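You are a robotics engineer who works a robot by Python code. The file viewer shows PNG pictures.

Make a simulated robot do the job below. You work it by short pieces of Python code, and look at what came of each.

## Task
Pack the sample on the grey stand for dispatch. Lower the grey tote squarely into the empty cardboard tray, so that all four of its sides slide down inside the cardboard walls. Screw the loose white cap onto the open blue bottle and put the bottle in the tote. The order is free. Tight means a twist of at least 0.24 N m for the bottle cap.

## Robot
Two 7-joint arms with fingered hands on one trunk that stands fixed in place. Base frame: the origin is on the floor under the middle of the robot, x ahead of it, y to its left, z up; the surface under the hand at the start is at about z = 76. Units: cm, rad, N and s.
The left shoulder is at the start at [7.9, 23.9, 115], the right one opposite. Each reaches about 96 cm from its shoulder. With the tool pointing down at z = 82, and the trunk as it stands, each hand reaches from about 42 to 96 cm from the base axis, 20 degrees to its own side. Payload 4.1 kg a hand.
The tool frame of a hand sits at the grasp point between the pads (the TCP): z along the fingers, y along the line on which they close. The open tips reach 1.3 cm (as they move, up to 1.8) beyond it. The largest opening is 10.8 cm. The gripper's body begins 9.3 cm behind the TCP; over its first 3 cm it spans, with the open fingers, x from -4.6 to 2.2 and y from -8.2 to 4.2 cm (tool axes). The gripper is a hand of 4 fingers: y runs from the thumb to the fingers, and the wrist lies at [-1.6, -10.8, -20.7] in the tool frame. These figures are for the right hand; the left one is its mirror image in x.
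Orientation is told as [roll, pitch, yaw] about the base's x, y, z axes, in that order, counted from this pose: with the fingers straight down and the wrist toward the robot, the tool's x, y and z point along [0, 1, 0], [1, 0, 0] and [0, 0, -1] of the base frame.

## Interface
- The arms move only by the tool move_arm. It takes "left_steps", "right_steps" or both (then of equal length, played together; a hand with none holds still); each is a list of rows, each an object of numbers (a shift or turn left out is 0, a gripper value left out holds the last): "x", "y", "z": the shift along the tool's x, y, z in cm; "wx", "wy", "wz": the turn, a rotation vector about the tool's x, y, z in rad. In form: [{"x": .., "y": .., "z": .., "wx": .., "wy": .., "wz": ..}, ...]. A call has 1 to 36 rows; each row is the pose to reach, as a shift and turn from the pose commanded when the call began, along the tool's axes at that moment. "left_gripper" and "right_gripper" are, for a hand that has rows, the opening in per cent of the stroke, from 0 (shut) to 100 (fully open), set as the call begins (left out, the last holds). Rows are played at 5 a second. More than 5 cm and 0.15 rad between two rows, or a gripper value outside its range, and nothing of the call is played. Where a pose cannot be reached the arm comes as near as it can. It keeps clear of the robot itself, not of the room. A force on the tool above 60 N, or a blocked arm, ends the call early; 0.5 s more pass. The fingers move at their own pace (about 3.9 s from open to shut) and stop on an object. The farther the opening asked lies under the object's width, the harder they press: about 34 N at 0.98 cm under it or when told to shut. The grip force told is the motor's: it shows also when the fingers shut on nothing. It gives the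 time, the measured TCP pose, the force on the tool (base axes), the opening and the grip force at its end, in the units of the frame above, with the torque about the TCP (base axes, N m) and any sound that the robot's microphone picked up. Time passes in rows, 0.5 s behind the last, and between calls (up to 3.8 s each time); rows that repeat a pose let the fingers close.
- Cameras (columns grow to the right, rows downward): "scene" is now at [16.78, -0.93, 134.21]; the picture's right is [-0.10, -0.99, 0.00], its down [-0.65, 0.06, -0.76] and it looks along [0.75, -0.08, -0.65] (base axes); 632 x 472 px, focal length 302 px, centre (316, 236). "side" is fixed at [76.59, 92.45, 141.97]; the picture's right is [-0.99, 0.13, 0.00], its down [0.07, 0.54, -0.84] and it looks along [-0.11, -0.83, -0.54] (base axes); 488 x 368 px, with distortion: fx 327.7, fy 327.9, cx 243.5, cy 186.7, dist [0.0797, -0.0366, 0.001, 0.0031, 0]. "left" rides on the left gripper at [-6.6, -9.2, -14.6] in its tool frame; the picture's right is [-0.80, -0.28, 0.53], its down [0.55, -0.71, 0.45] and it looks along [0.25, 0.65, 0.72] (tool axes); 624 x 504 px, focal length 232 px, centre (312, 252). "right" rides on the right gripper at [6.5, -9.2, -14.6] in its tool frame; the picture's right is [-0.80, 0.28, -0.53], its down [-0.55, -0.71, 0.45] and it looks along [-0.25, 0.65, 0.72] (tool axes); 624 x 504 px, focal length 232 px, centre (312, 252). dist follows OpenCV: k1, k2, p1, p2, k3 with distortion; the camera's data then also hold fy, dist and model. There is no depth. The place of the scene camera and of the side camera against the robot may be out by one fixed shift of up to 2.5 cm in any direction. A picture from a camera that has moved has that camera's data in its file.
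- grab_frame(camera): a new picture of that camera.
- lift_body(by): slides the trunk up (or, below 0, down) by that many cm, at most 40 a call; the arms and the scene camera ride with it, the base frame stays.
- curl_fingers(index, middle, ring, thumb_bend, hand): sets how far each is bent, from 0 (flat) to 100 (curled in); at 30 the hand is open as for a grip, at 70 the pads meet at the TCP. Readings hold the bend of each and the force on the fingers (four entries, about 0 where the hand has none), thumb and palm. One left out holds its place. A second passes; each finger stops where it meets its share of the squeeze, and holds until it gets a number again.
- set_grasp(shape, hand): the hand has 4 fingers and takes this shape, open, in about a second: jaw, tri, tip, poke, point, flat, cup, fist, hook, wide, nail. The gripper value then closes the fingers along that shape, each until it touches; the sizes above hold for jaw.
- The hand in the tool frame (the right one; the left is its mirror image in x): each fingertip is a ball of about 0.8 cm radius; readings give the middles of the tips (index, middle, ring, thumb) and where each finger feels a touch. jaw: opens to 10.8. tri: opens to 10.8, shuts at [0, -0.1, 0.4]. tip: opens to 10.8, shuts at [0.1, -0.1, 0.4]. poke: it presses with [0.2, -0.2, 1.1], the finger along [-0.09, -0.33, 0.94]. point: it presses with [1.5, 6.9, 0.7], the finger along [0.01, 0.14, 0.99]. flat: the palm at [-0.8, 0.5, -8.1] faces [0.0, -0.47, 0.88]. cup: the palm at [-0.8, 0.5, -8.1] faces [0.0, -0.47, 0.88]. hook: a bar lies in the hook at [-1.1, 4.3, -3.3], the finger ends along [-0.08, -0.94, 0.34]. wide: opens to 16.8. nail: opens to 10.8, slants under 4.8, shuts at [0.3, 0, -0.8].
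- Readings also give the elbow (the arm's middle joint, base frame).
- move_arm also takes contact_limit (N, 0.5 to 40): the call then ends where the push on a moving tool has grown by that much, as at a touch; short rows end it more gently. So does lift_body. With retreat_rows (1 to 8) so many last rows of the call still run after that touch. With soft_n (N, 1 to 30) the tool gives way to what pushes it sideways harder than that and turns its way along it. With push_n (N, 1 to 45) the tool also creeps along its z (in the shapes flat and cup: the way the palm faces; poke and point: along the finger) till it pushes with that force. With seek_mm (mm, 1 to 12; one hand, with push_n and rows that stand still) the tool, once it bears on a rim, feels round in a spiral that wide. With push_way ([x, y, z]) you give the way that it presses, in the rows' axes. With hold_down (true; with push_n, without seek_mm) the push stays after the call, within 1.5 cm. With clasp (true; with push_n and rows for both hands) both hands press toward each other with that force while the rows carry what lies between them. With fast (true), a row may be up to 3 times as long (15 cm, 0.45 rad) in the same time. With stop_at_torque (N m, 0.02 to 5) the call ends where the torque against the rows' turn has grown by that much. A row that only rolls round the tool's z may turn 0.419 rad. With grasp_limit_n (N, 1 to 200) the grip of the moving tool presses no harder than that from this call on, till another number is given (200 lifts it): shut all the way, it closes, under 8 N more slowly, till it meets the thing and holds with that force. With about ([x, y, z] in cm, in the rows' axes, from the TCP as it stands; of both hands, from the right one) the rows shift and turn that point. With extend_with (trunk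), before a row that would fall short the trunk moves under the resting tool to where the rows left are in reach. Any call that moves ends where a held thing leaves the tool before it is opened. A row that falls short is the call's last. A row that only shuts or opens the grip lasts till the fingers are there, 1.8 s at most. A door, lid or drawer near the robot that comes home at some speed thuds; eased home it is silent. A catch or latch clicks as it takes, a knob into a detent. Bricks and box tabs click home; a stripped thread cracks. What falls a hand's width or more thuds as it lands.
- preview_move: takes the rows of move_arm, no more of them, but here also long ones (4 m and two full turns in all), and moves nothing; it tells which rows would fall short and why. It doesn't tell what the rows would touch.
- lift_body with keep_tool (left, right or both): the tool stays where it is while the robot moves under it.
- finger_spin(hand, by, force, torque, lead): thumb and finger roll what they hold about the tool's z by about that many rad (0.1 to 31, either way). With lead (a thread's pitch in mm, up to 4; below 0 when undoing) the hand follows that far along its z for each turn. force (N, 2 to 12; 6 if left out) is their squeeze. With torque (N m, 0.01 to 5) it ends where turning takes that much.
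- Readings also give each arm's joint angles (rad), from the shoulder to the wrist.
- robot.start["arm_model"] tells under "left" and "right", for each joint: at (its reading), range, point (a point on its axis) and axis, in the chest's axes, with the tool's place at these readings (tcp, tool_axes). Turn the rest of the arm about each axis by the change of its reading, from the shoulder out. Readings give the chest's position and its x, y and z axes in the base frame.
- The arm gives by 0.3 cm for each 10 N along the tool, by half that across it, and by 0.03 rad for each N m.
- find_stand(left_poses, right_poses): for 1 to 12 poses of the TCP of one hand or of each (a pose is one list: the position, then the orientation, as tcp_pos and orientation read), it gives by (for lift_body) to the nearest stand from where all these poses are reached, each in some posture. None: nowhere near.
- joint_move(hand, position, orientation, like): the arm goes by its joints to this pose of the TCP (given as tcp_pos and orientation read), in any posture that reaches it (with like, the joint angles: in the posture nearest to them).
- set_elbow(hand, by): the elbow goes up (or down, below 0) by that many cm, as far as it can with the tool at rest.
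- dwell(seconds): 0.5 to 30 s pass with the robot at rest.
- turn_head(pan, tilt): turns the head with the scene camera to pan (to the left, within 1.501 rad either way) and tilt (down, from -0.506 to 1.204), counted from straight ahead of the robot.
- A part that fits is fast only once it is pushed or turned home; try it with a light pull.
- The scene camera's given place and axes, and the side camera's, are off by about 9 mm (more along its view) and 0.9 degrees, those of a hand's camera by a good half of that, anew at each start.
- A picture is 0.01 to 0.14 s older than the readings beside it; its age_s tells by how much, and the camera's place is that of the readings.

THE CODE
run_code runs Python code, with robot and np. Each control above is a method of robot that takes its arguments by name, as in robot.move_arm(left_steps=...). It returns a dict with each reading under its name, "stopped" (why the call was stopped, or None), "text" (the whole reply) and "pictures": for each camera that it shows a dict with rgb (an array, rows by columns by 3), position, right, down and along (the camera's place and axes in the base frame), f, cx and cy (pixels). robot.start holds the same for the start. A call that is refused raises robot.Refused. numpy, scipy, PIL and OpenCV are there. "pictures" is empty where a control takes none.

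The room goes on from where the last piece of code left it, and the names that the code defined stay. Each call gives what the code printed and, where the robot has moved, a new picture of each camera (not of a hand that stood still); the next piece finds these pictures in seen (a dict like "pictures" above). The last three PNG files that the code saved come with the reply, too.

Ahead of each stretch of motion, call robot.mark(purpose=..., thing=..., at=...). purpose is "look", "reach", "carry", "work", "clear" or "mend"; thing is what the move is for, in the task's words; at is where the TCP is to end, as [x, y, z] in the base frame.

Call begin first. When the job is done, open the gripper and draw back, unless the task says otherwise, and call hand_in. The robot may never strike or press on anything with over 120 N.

Request:
begin()

```text
The code runs in /workdir/runs/start0.
time_s: 0.0
left_tcp_pos: [50.85, 44.43, 115.34]
left_orientation: [-0.002, 0.001, 0.0]
left_wrist_force: [-0.3, -0.8, 0.6]
left_ft_torque: [-0.02, -0.01, 0.02]
left_gripper_width: 10.76
left_gripper_force: 0.2
left_shape: jaw
left_bend: [30.0, 30.0, 30.0, 30.0]
left_finger forces: [0.0, 0.0, 0.0, 0.1, 0.1, 0.0]
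left_fingertips: [[-0.96, 6.14, 0.45], [0.98, 6.23, 0.45], [2.76, 6.23, -0.03], [0.75, -6.15, 0.2]]
left_joint angles: [0.438, 1.559, 0.206, 2.213, 1.504, -1.595, 0.754]
left_elbow: [15.46, 61.39, 117.61]
right_tcp_pos: [65.62, -5.23, 119.53]
right_orientation: [-0.002, 0.002, 0.0]
right_wrist_force: [-0.2, -0.4, -0.5]
right_ft_torque: [0.01, -0.02, -0.01]
right_gripper_width: 10.81
right_gripper_force: 0.0
right_shape: jaw
right_bend: [30.0, 30.0, 30.0, 30.0]
right_finger forces: [0.0, 0.0, 0.1, 0.1, 0.0, 0.1]
right_fingertips: [[0.96, 6.09, 0.45], [-1.04, 6.16, 0.44], [-2.77, 6.25, -0.03], [-0.72, -6.14, 0.16]]
right_joint angles: [1.576, 0.71, -0.833, 1.85, 1.15, -1.869, 1.295]
right_elbow: [45.54, -35.39, 122.92]
trunk travel left (down, up): [-65.4, 28.6]
chest position: [0.51, 0.1, 114.85]
chest axes: [[1.0, 0.0, -0.0037], [0.0, 1.0, -0.0015], [0.0037, 0.0015, 1.0]]
head pan, tilt: [-0.099, 0.709]
at 0 s; pictures: scene, right, left, side
```

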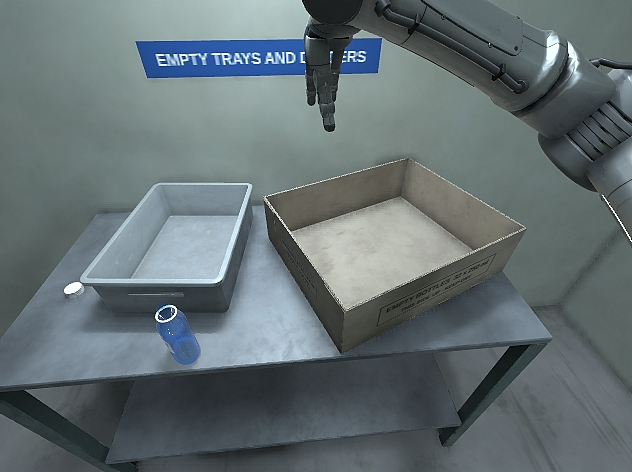

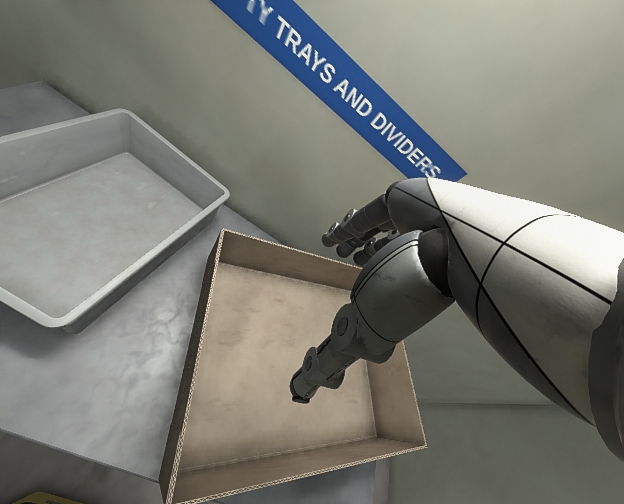

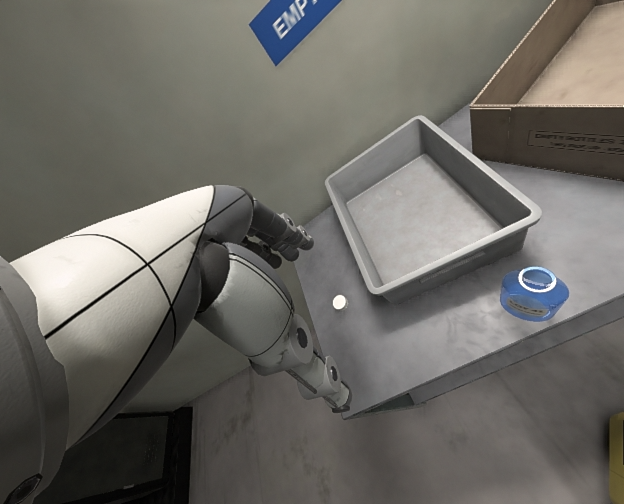

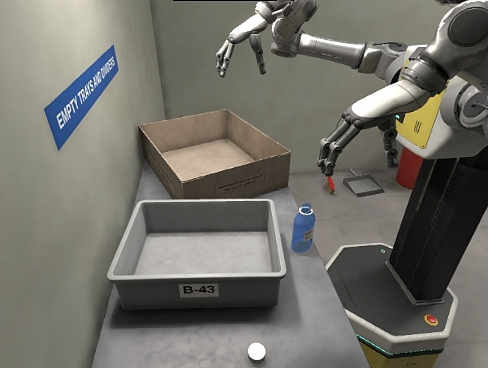

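```python
from PIL import Image
import json
S=robot.start
print(S.keys())
for k,p in S['pictures'].items():
    print(k,{a:(b if a!='rgb' else b.shape) for a,b in p.items()})
    im=Image.fromarray(p['rgb']); im.resize((im.width*3,im.height*3),Image.LANCZOS).save(f'{k}0.png')
print(S['arm_model'])
print([m for m in dir(robot) if not m.startswith('_')])
```

```text
dict_keys(['stopped', 'text', 'time_s', 'left_tcp_pos', 'left_orientation', 'left_wrist_force', 'left_ft_torque', 'left_gripper_width', 'left_gripper_force', 'left_shape', 'left_bend', 'left_finger forces', 'left_fingertips', 'left_joint angles', 'left_elbow', 'right_tcp_pos', 'right_orientation', 'right_wrist_force', 'right_ft_torque', 'right_gripper_width', 'right_gripper_force', 'right_shape', 'right_bend', 'right_finger forces', 'right_fingertips', 'right_joint angles', 'right_elbow', 'trunk travel left (down, up)', 'chest position', 'chest axes', 'head pan, tilt', 'pictures', 'arm_model'])
scene {'position': array([ 16.78,  -0.93, 134.21]), 'right': array([-0.0999, -0.995 ,  0.0019]), 'down': array([-0.6501,  0.0638, -0.7572]), 'along': array([ 0.7533, -0.0769, -0.6532]), 'f': 301.9, 'cx': 316.0, 'cy': 236.0, 'age_s': 0.029, 'rgb': (472, 632, 3)}
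right {'position': array([ 56.25,   1.42, 134.02]), 'right': array([ 0.2845, -0.7965,  0.5336]), 'down': array([-0.7055, -0.5508, -0.446 ]), 'along': array([ 0.6491, -0.2496, -0.7186]), 'f': 232.5, 'cx': 312.0, 'cy': 252.0, 'age_s': 0.035, 'rgb': (504, 624, 3)}
left {'position': array([ 41.77,  38.15, 130.  ]), 'right': array([-0.2834, -0.7991, -0.5303]), 'down': array([-0.7069,  0.5478, -0.4476]), 'along': array([ 0.6481,  0.2481, -0.72  ]), 'f': 232.5, 'cx': 312.0, 'cy': 252.0, 'age_s': 0.042, 'rgb': (504, 624, 3)}
side {'position': array([ 76.59,  92.45, 141.97]), 'right': array([-0.9909,  0.1342,  0.    ]), 'down': array([ 0.0727,  0.5369, -0.8405]), 'along': array([-0.1128, -0.8329, -0.5418]), 'f': 327.7, 'cx': 243.5, 'cy': 186.7, 'fy': 327.9, 'dist': array([ 0.0797, -0.0366,  0.001 ,  0.0031,  0.    ]), 'model': 'radial', 'age_s': 0.062, 'rgb': (368, 488, 3)}
{'left': {'at': [0.43755, 1.55771, 0.20665, 2.21255, 1.50447, -1.59523, 0.75485], 'range': [[-1.15192, 2.96706], [-0.40143, 2.56563], [-2.56563, 2.56563], [0.03491, 2.51327], [-2.86234, 2.86234], [-2.00713, 2.00713], [-3.00197, 3.00197]], 'point': [[6.57, 16.39, 0.08], [7.49, 23.69, 0.29], [8.99, 35.07, 0.48], [15.01, 61.28, 2.78], [22.82, 56.32, 8.79], [39.03, 45.67, 21.83], [42.37, 45.68, 17.46]], 'axis': [[0.0011, -0.9549, -0.297], [0.9043, -0.1258, 0.4079], [-0.1304, -0.9913, -0.0167], [0.5833, -0.0631, -0.8098], [-0.5641, 0.6858, -0.4599], [-0.5445, -0.7276, -0.4172], [-0.6067, -0.0018, 0.7949]], 'slides': [False, False, False, False, False, False, False], 'tcp': [49.98, 44.09, 1.2], 'tool_axes': [[-0.0002, 1.0, 0.0021], [1.0, 0.0002, 0.0062], [0.0062, 0.0021, -1.0]]}, 'right': {'at': [1.57568, 0.71087, -0.83322, 1.84935, 1.15052, -1.86995, 1.29469], 'range': [[-1.15192, 2.96706], [-0.40143, 2.56563], [-2.56563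, 2.56563], [0.03491, 2.51327], [-2.86234, 2.86234], [-2.00713, 2.00713], [-3.00197, 3.00197]], 'point': [[6.57, -16.74, 0.03], [8.74, -23.46, 2.11], [19.26, -27.83, 3.55], [44.74, -35.36, 8.31], [48.06, -26.07, 13.24], [53.66, -7.23, 25.89], [57.0, -7.22, 21.52]], 'axis': [[-0.0011, -0.9558, 0.294], [0.0084, -0.294, -0.9558], [0.9163, -0.3805, 0.1251], [-0.2755, -0.3721, 0.8864], [0.0275, 0.9186, 0.3942], [0.7649, -0.2732, 0.5833], [0.6069, 0.002, -0.7948]], 'slides': [False, False, False, False, False, False, False], 'tcp': [64.62, -5.56, 5.27], 'tool_axes': [[-0.0007, 1.0, 0.002], [1.0, 0.0007, 0.0063], [0.0063, 0.002, -1.0]]}}
['Refused', 'start']
at 0 s; pictures: right0.png, left0.png, side0.png
```

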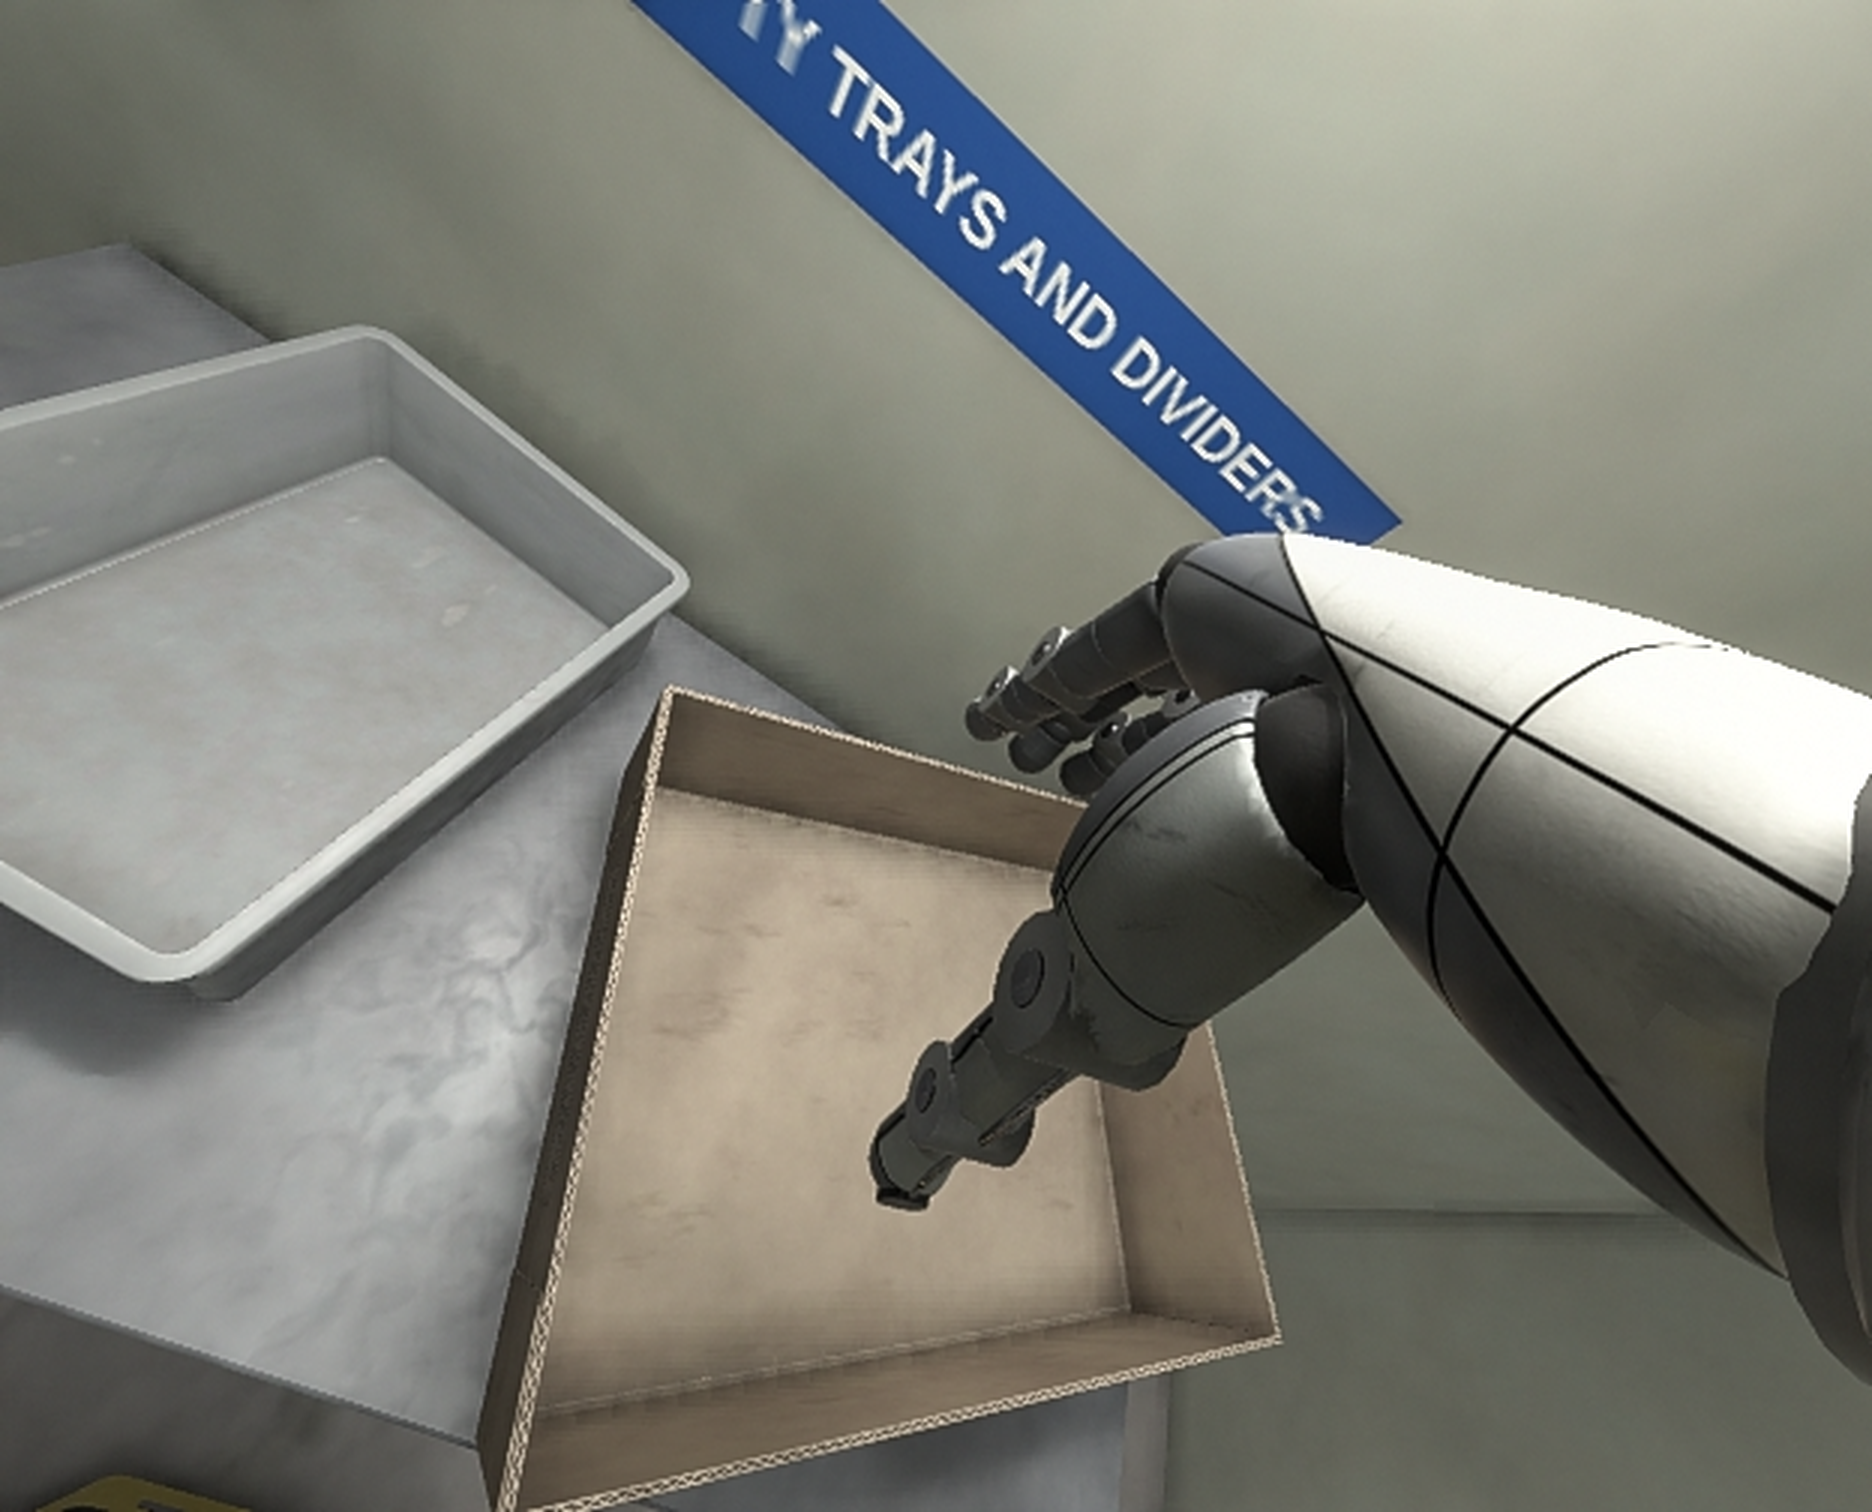

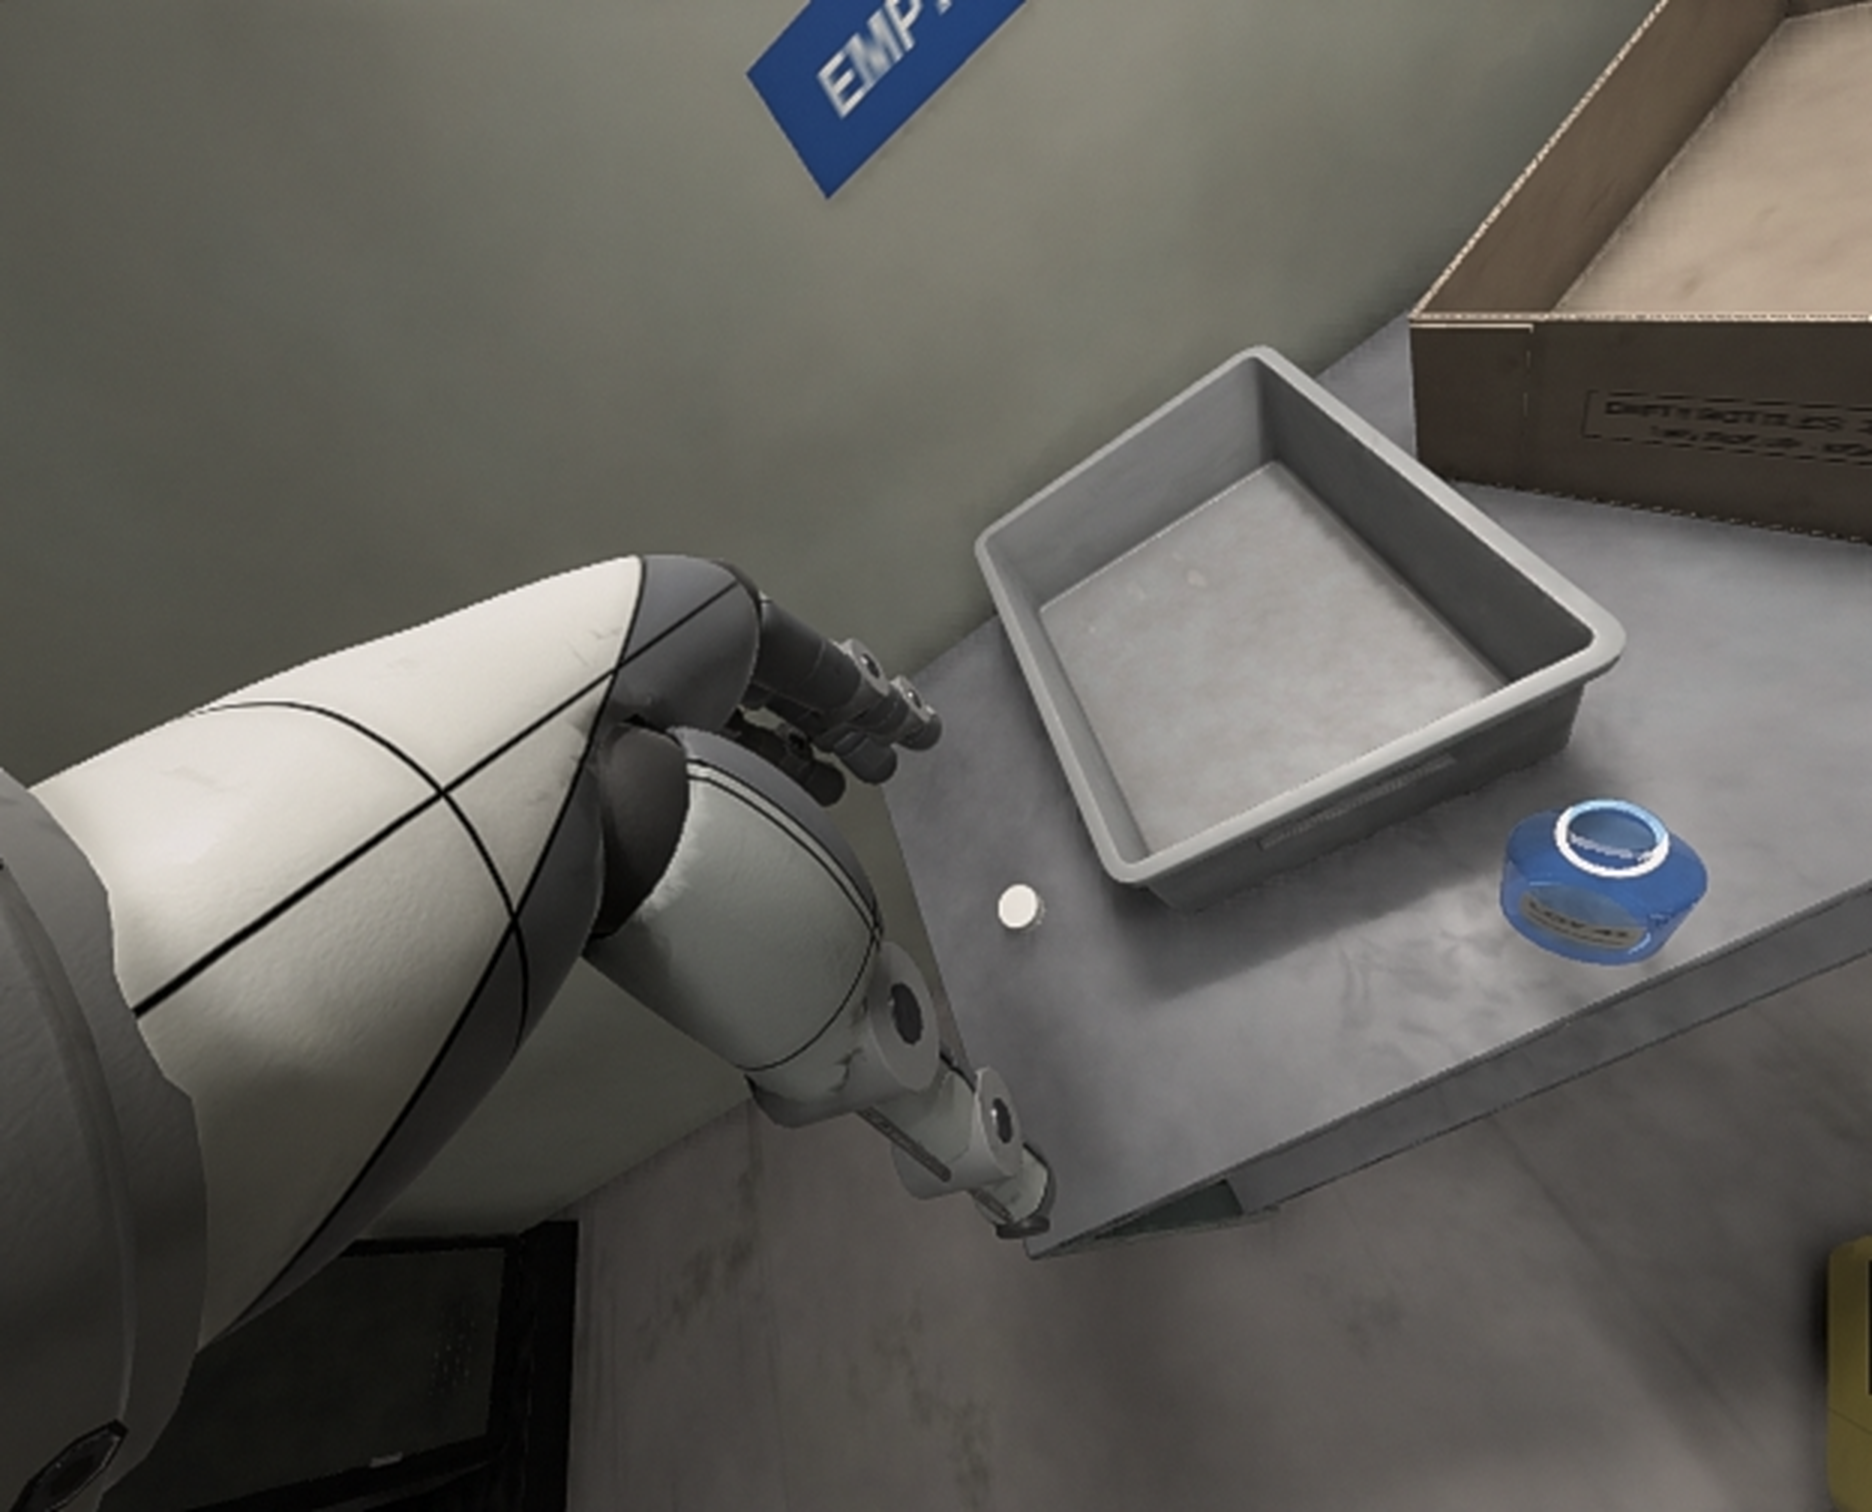

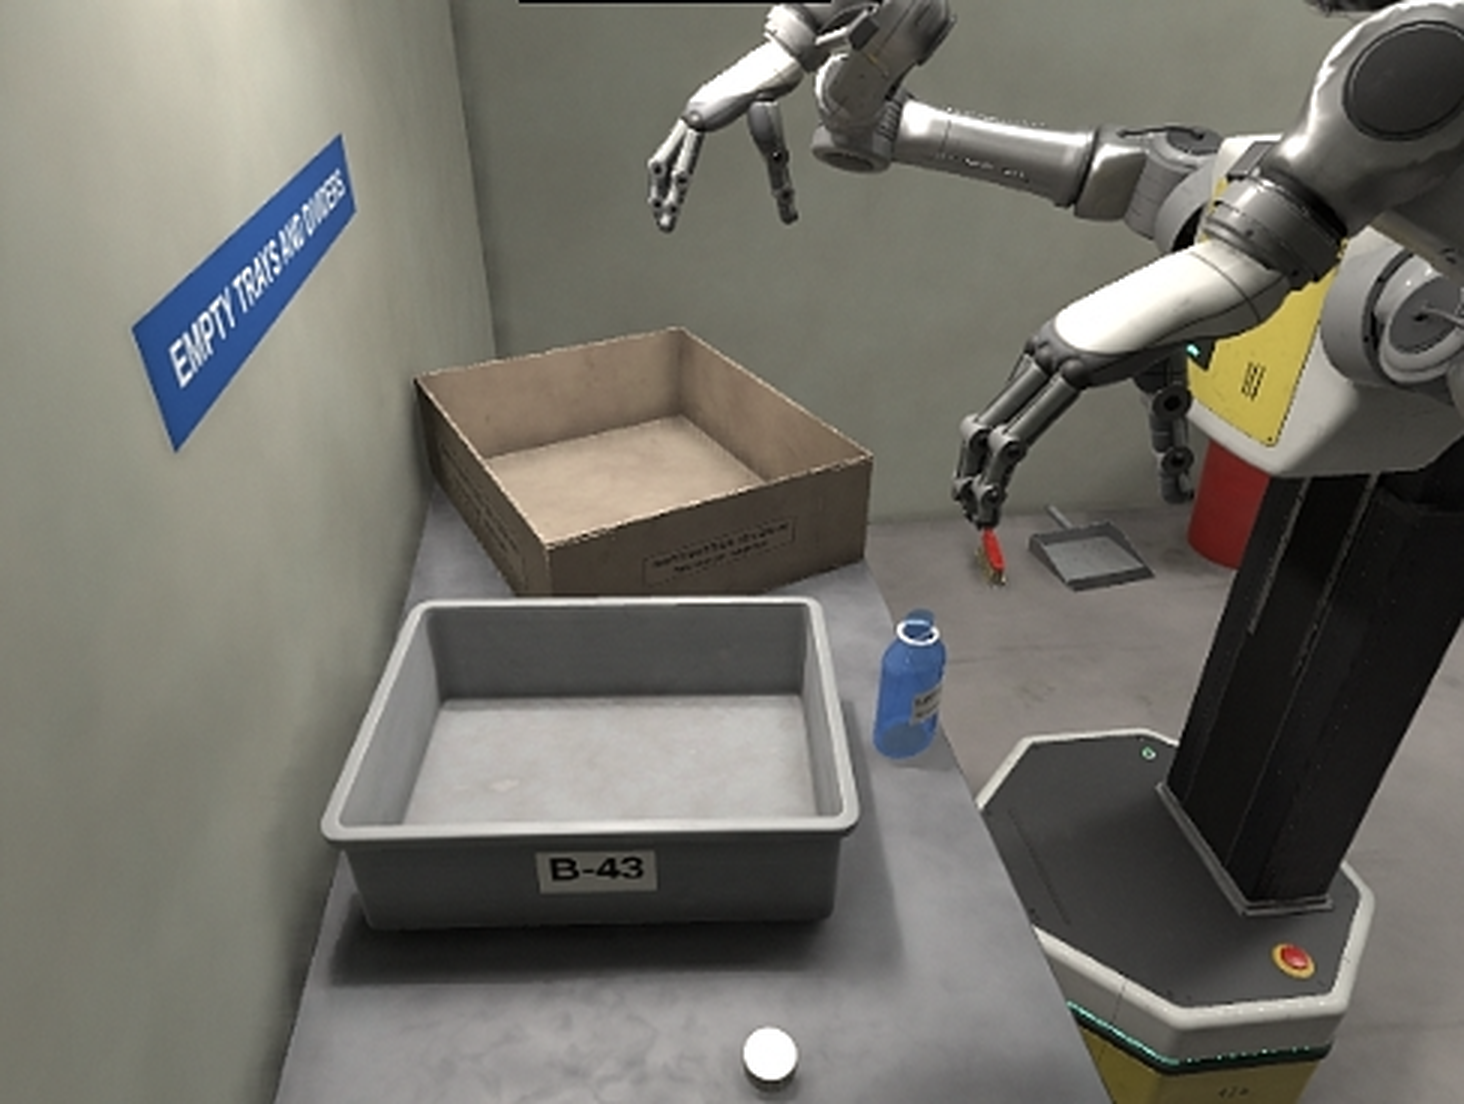

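View /workdir/runs/start0/scene0.png

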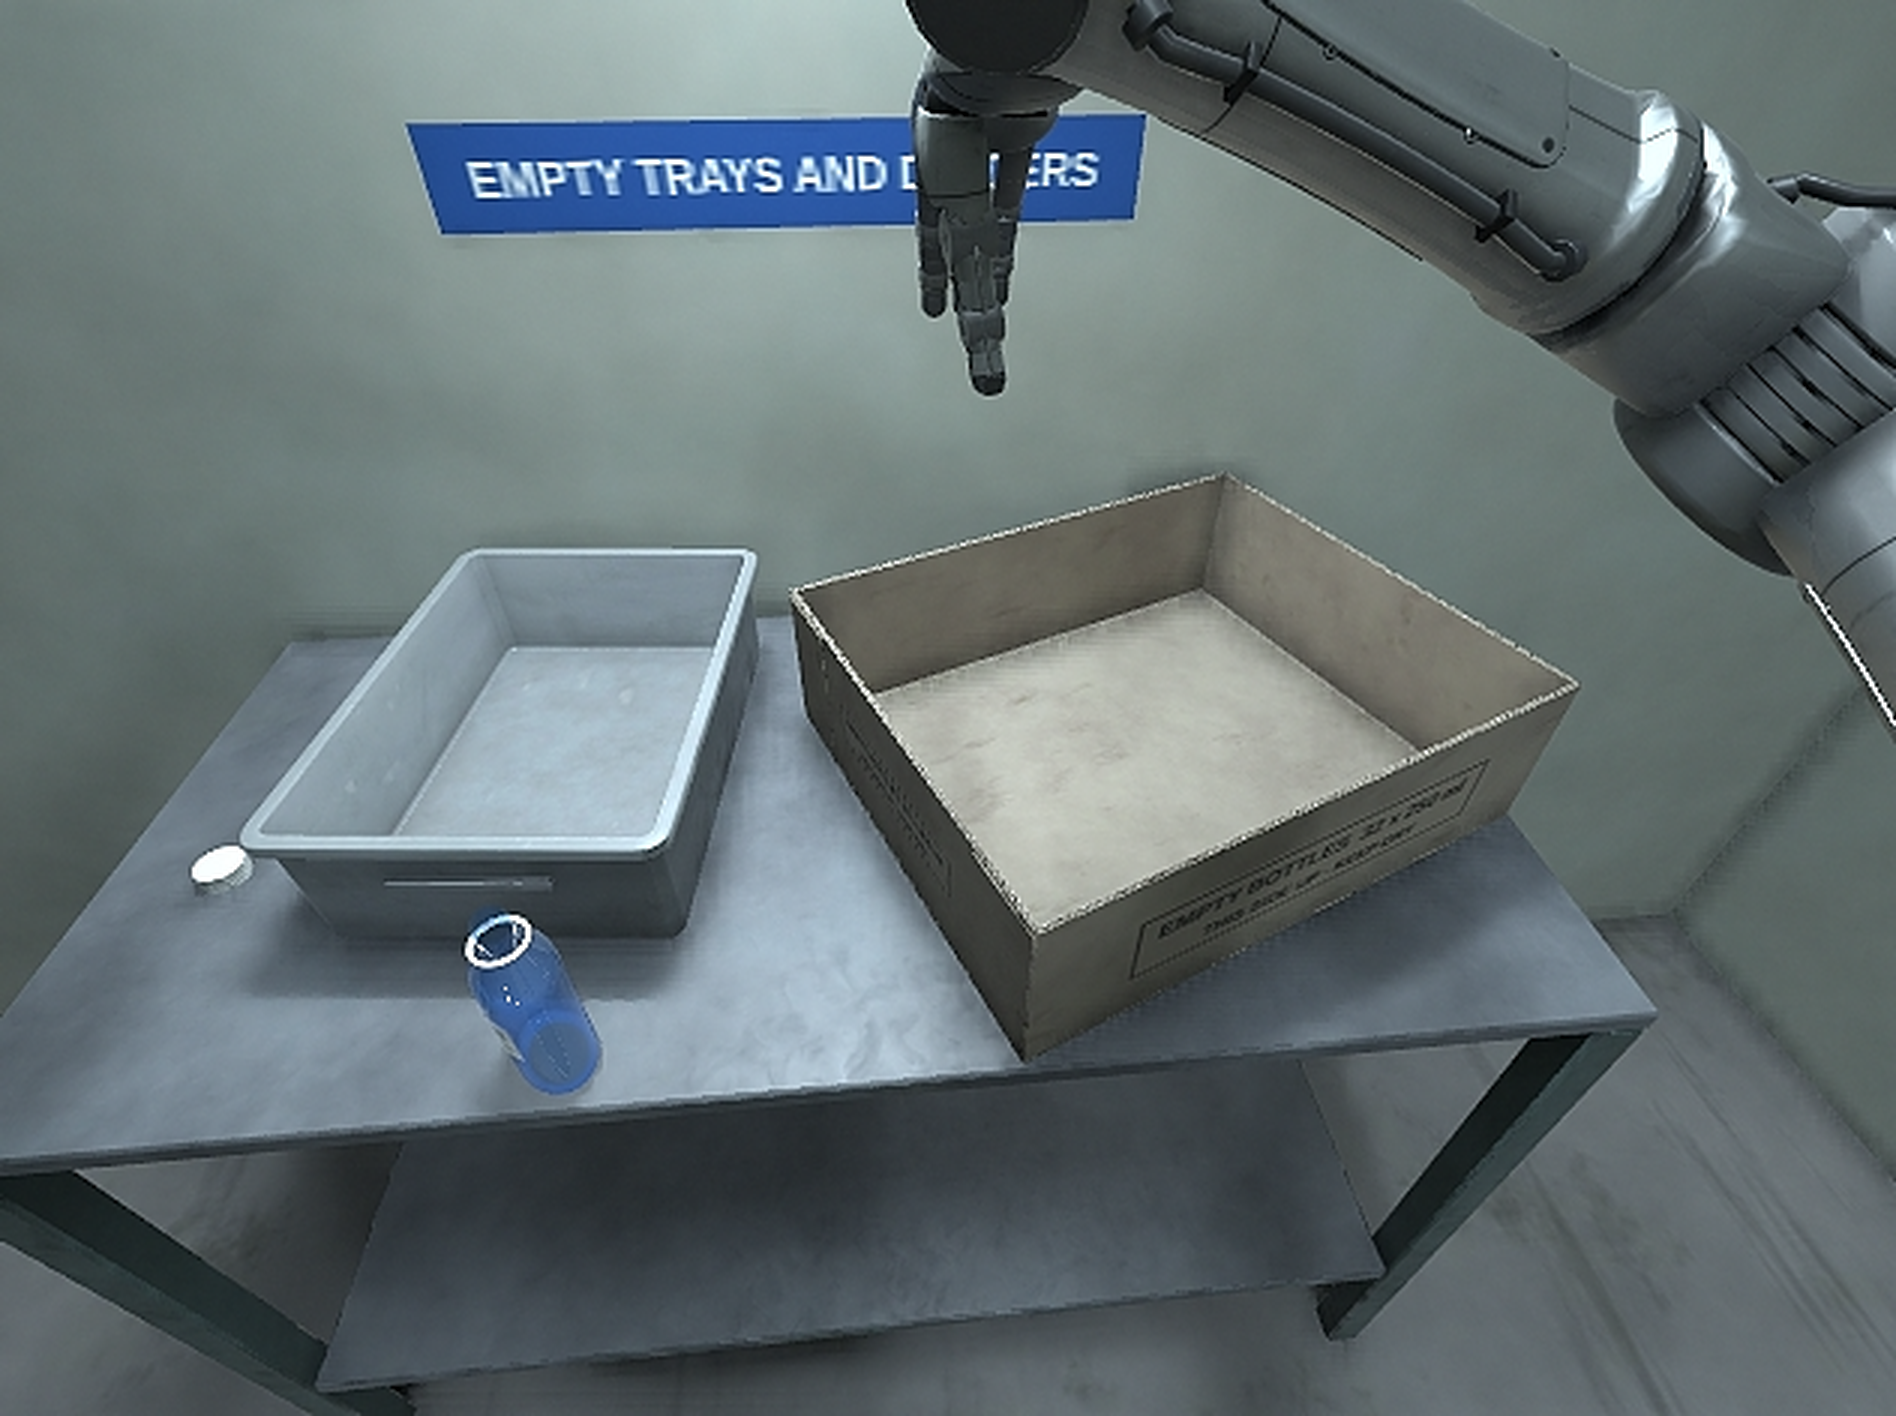

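```python
import cv2
from PIL import ImageDraw
from scipy.spatial.transform import Rotation as Rot
from scipy.optimize import least_squares
np.set_printoptions(precision=3,suppress=True,linewidth=160)
P0=S['pictures']
def Rc(p): return np.array([p['right'],p['down'],p['along']])
def ray(p,u,v):
    if 'dist' in p and p['dist'] is not None:
        K=np.array([[p['f'],0,p['cx']],[0,p.get('fy',p['f']),p['cy']],[0,0,1.]])
        x,y=cv2.undistortPoints(np.array([[[u,v]]],float),K,np.array(p['dist'],float))[0,0]
    else: x,y=(u-p['cx'])/p['f'],(v-p['cy'])/p['f']
    d=Rc(p).T@np.array([x,y,1.]); return np.array(p['position'],float),d/np.linalg.norm(d)
def proj(p,X):
    X=np.atleast_2d(X); c=(X-p['position'])@Rc(p).T
    x,y=c[:,0]/c[:,2],c[:,1]/c[:,2]
    if 'dist' in p and p['dist'] is not None:
        k1,k2,p1,p2,k3=p['dist']; r2=x*x+y*y; g=1+k1*r2+k2*r2*r2+k3*r2**3
        x,y=x*g+2*p1*x*y+p2*(r2+2*x*x), y*g+p1*(r2+2*y*y)+2*p2*x*y
    return np.c_[p['cx']+p['f']*x,p['cy']+p.get('fy',p['f'])*y]
def onz(p,u,v,z):
    o,d=ray(p,u,v); return o+d*(z-o[2])/d[2]
def tri(obs):
    A=np.zeros((3,3));b=np.zeros(3);L=[]
    for p,u,v in obs:
        o,d=ray(p,u,v);M=np.eye(3)-np.outer(d,d);A+=M;b+=M@o;L.append((o,M))
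    X=np.linalg.solve(A,b); return X,[float(np.round(np.linalg.norm(M@(X-o)),2)) for o,M in L]
def crop(p,u0,v0,u1,v1,s=8,grid=10,pts=None,gamma=1):
    rgb=p['rgb'] if isinstance(p,dict) else p
    if gamma!=1: rgb=(255*(rgb/255.)**gamma).astype(np.uint8)
    im=Image.fromarray(rgb).crop((u0,v0,u1,v1)).resize(((u1-u0)*s,(v1-v0)*s),Image.BICUBIC)
    d=ImageDraw.Draw(im)
    if grid:
        for u in range(-(-u0//grid)*grid,u1,grid):
            x=(u-u0+.5)*s; d.line([x,0,x,8],fill='yellow'); d.text((x+2,8),str(u),fill='yellow')
        for v in range(-(-v0//grid)*grid,v1,grid):
            y=(v-v0+.5)*s; d.line([0,y,8,y],fill='yellow'); d.text((10,y-5),str(v),fill='yellow')
    if pts is not None:
        for u,v in pts:
            x,y=(u-u0+.5)*s,(v-v0+.5)*s; d.ellipse([x-1.2,y-1.2,x+1.2,y+1.2],fill='red')
    return im
def sheet(ims,name):
    W=sum(i.width for i in ims);H=max(i.height for i in ims);o=Image.new('RGB',(W,H));x=0
    for i in ims:o.paste(i,(x,0));x+=i.width
    o.save(name)
sheet([crop(P0['scene'],140,295,215,375),crop(P0['left'],495,255,575,335),crop(P0['side'],280,190,330,260,9)],'a.png')
sheet([crop(P0['scene'],55,272,95,312,14),crop(P0['left'],320,282,360,322,14),crop(P0['side'],237,328,277,368,14)],'b.png')
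```

```text
at 0 s; pictures: a.png, b.png
```

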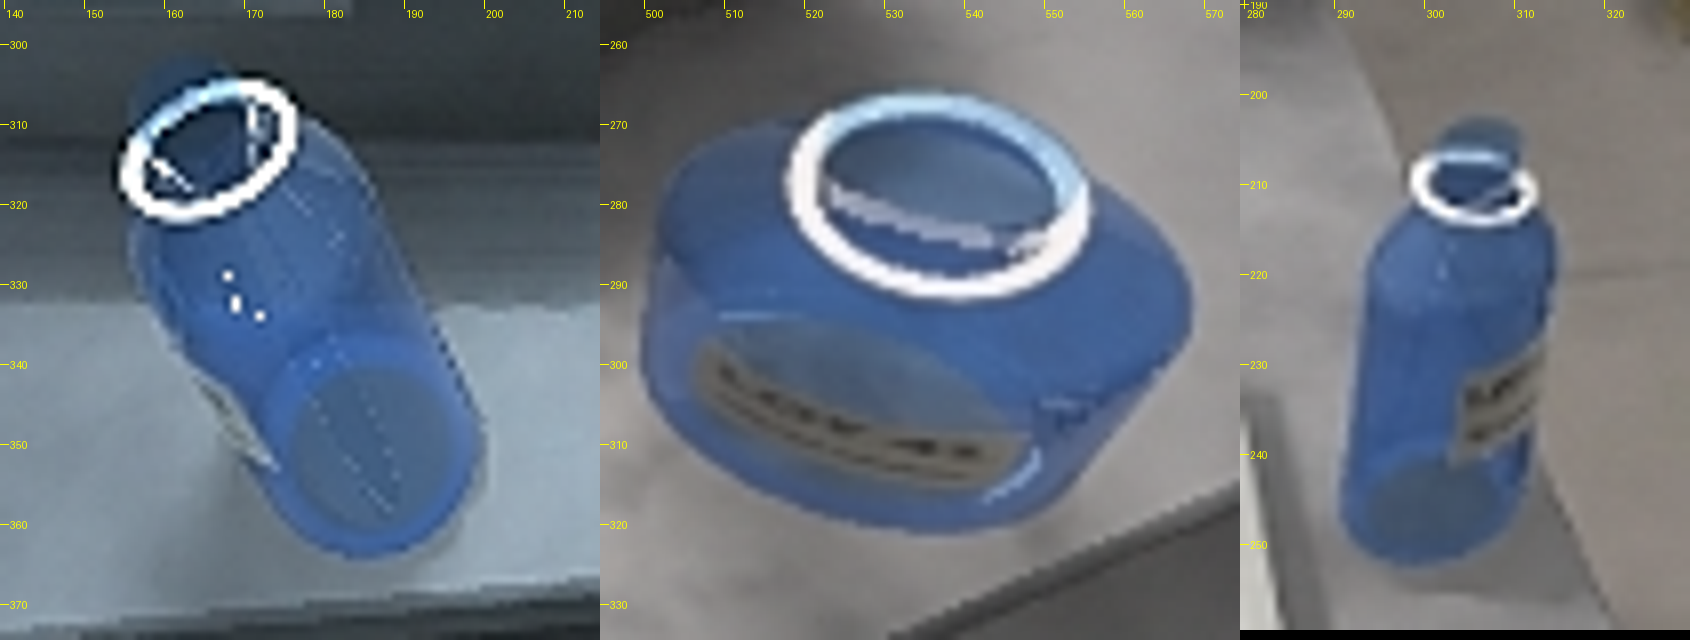

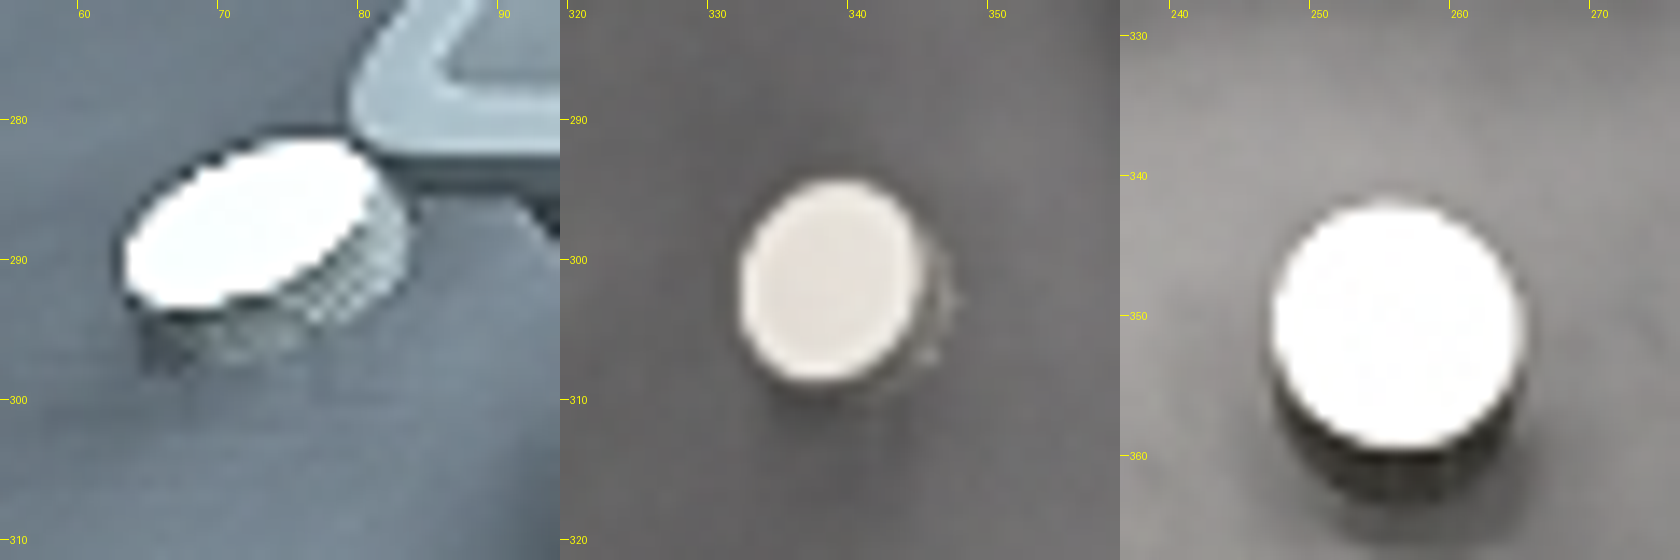

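```python
def crops(lst,name,h=12,s=14,ncol=5):
    ims=[]
    for lab,p,u,v in lst:
        u,v=int(round(u)),int(round(v))
        im=crop(p,u-h,v-h,u+h,v+h,s,grid=5); ImageDraw.Draw(im).text((40,2*h*s-15),lab,fill='red'); ims.append(im)
    w=2*h*s; o=Image.new('RGB',(w*min(ncol,len(ims)),w*(-(-len(ims)//ncol))))
    for i,im in enumerate(ims): o.paste(im,(w*(i%ncol),w*(i//ncol)))
    o.save(name)
sc,sd,lf,rt=P0['scene'],P0['side'],P0['left'],P0['right']
crops([('sc A',sc,264,197),('sc B',sc,408,158),('sc C',sc,526,228),('sc D',sc,345,311),('sc Db',sc,342,353),
('sd A',sd,182,182),('sd B',sd,138,126),('sd C',sd,226,109),('sd D',sd,290,152),('sd Db',sd,288,185),
('rt A',rt,221,229),('rt C',rt,426,447),('lf A',lf,470,106),('sc Ab',sc,268,237),('rt Cin',rt,376,436)],'a.png')
crops([('sc tFL',sc,96,214),('sc tNR',sc,552,338),('lf tNL',lf,342,414),('rt tFL',rt,41,81),('sc sTL',sc,135,41),
('sc sBL',sc,147,78),('sc sTR',sc,382,38),('sc sBR',sc,378,72),('sd sTL',sd,44,109),('sd sBL',sd,58,150),('sd sTR',sd,114,45),('sd sBR',sd,118,70),('lf sTL',lf,249,25),('lf sBL',lf,276,66),('rt sTR',rt,467,174)],'b.png')
```

```text
at 0 s; pictures: a.png, b.png
```

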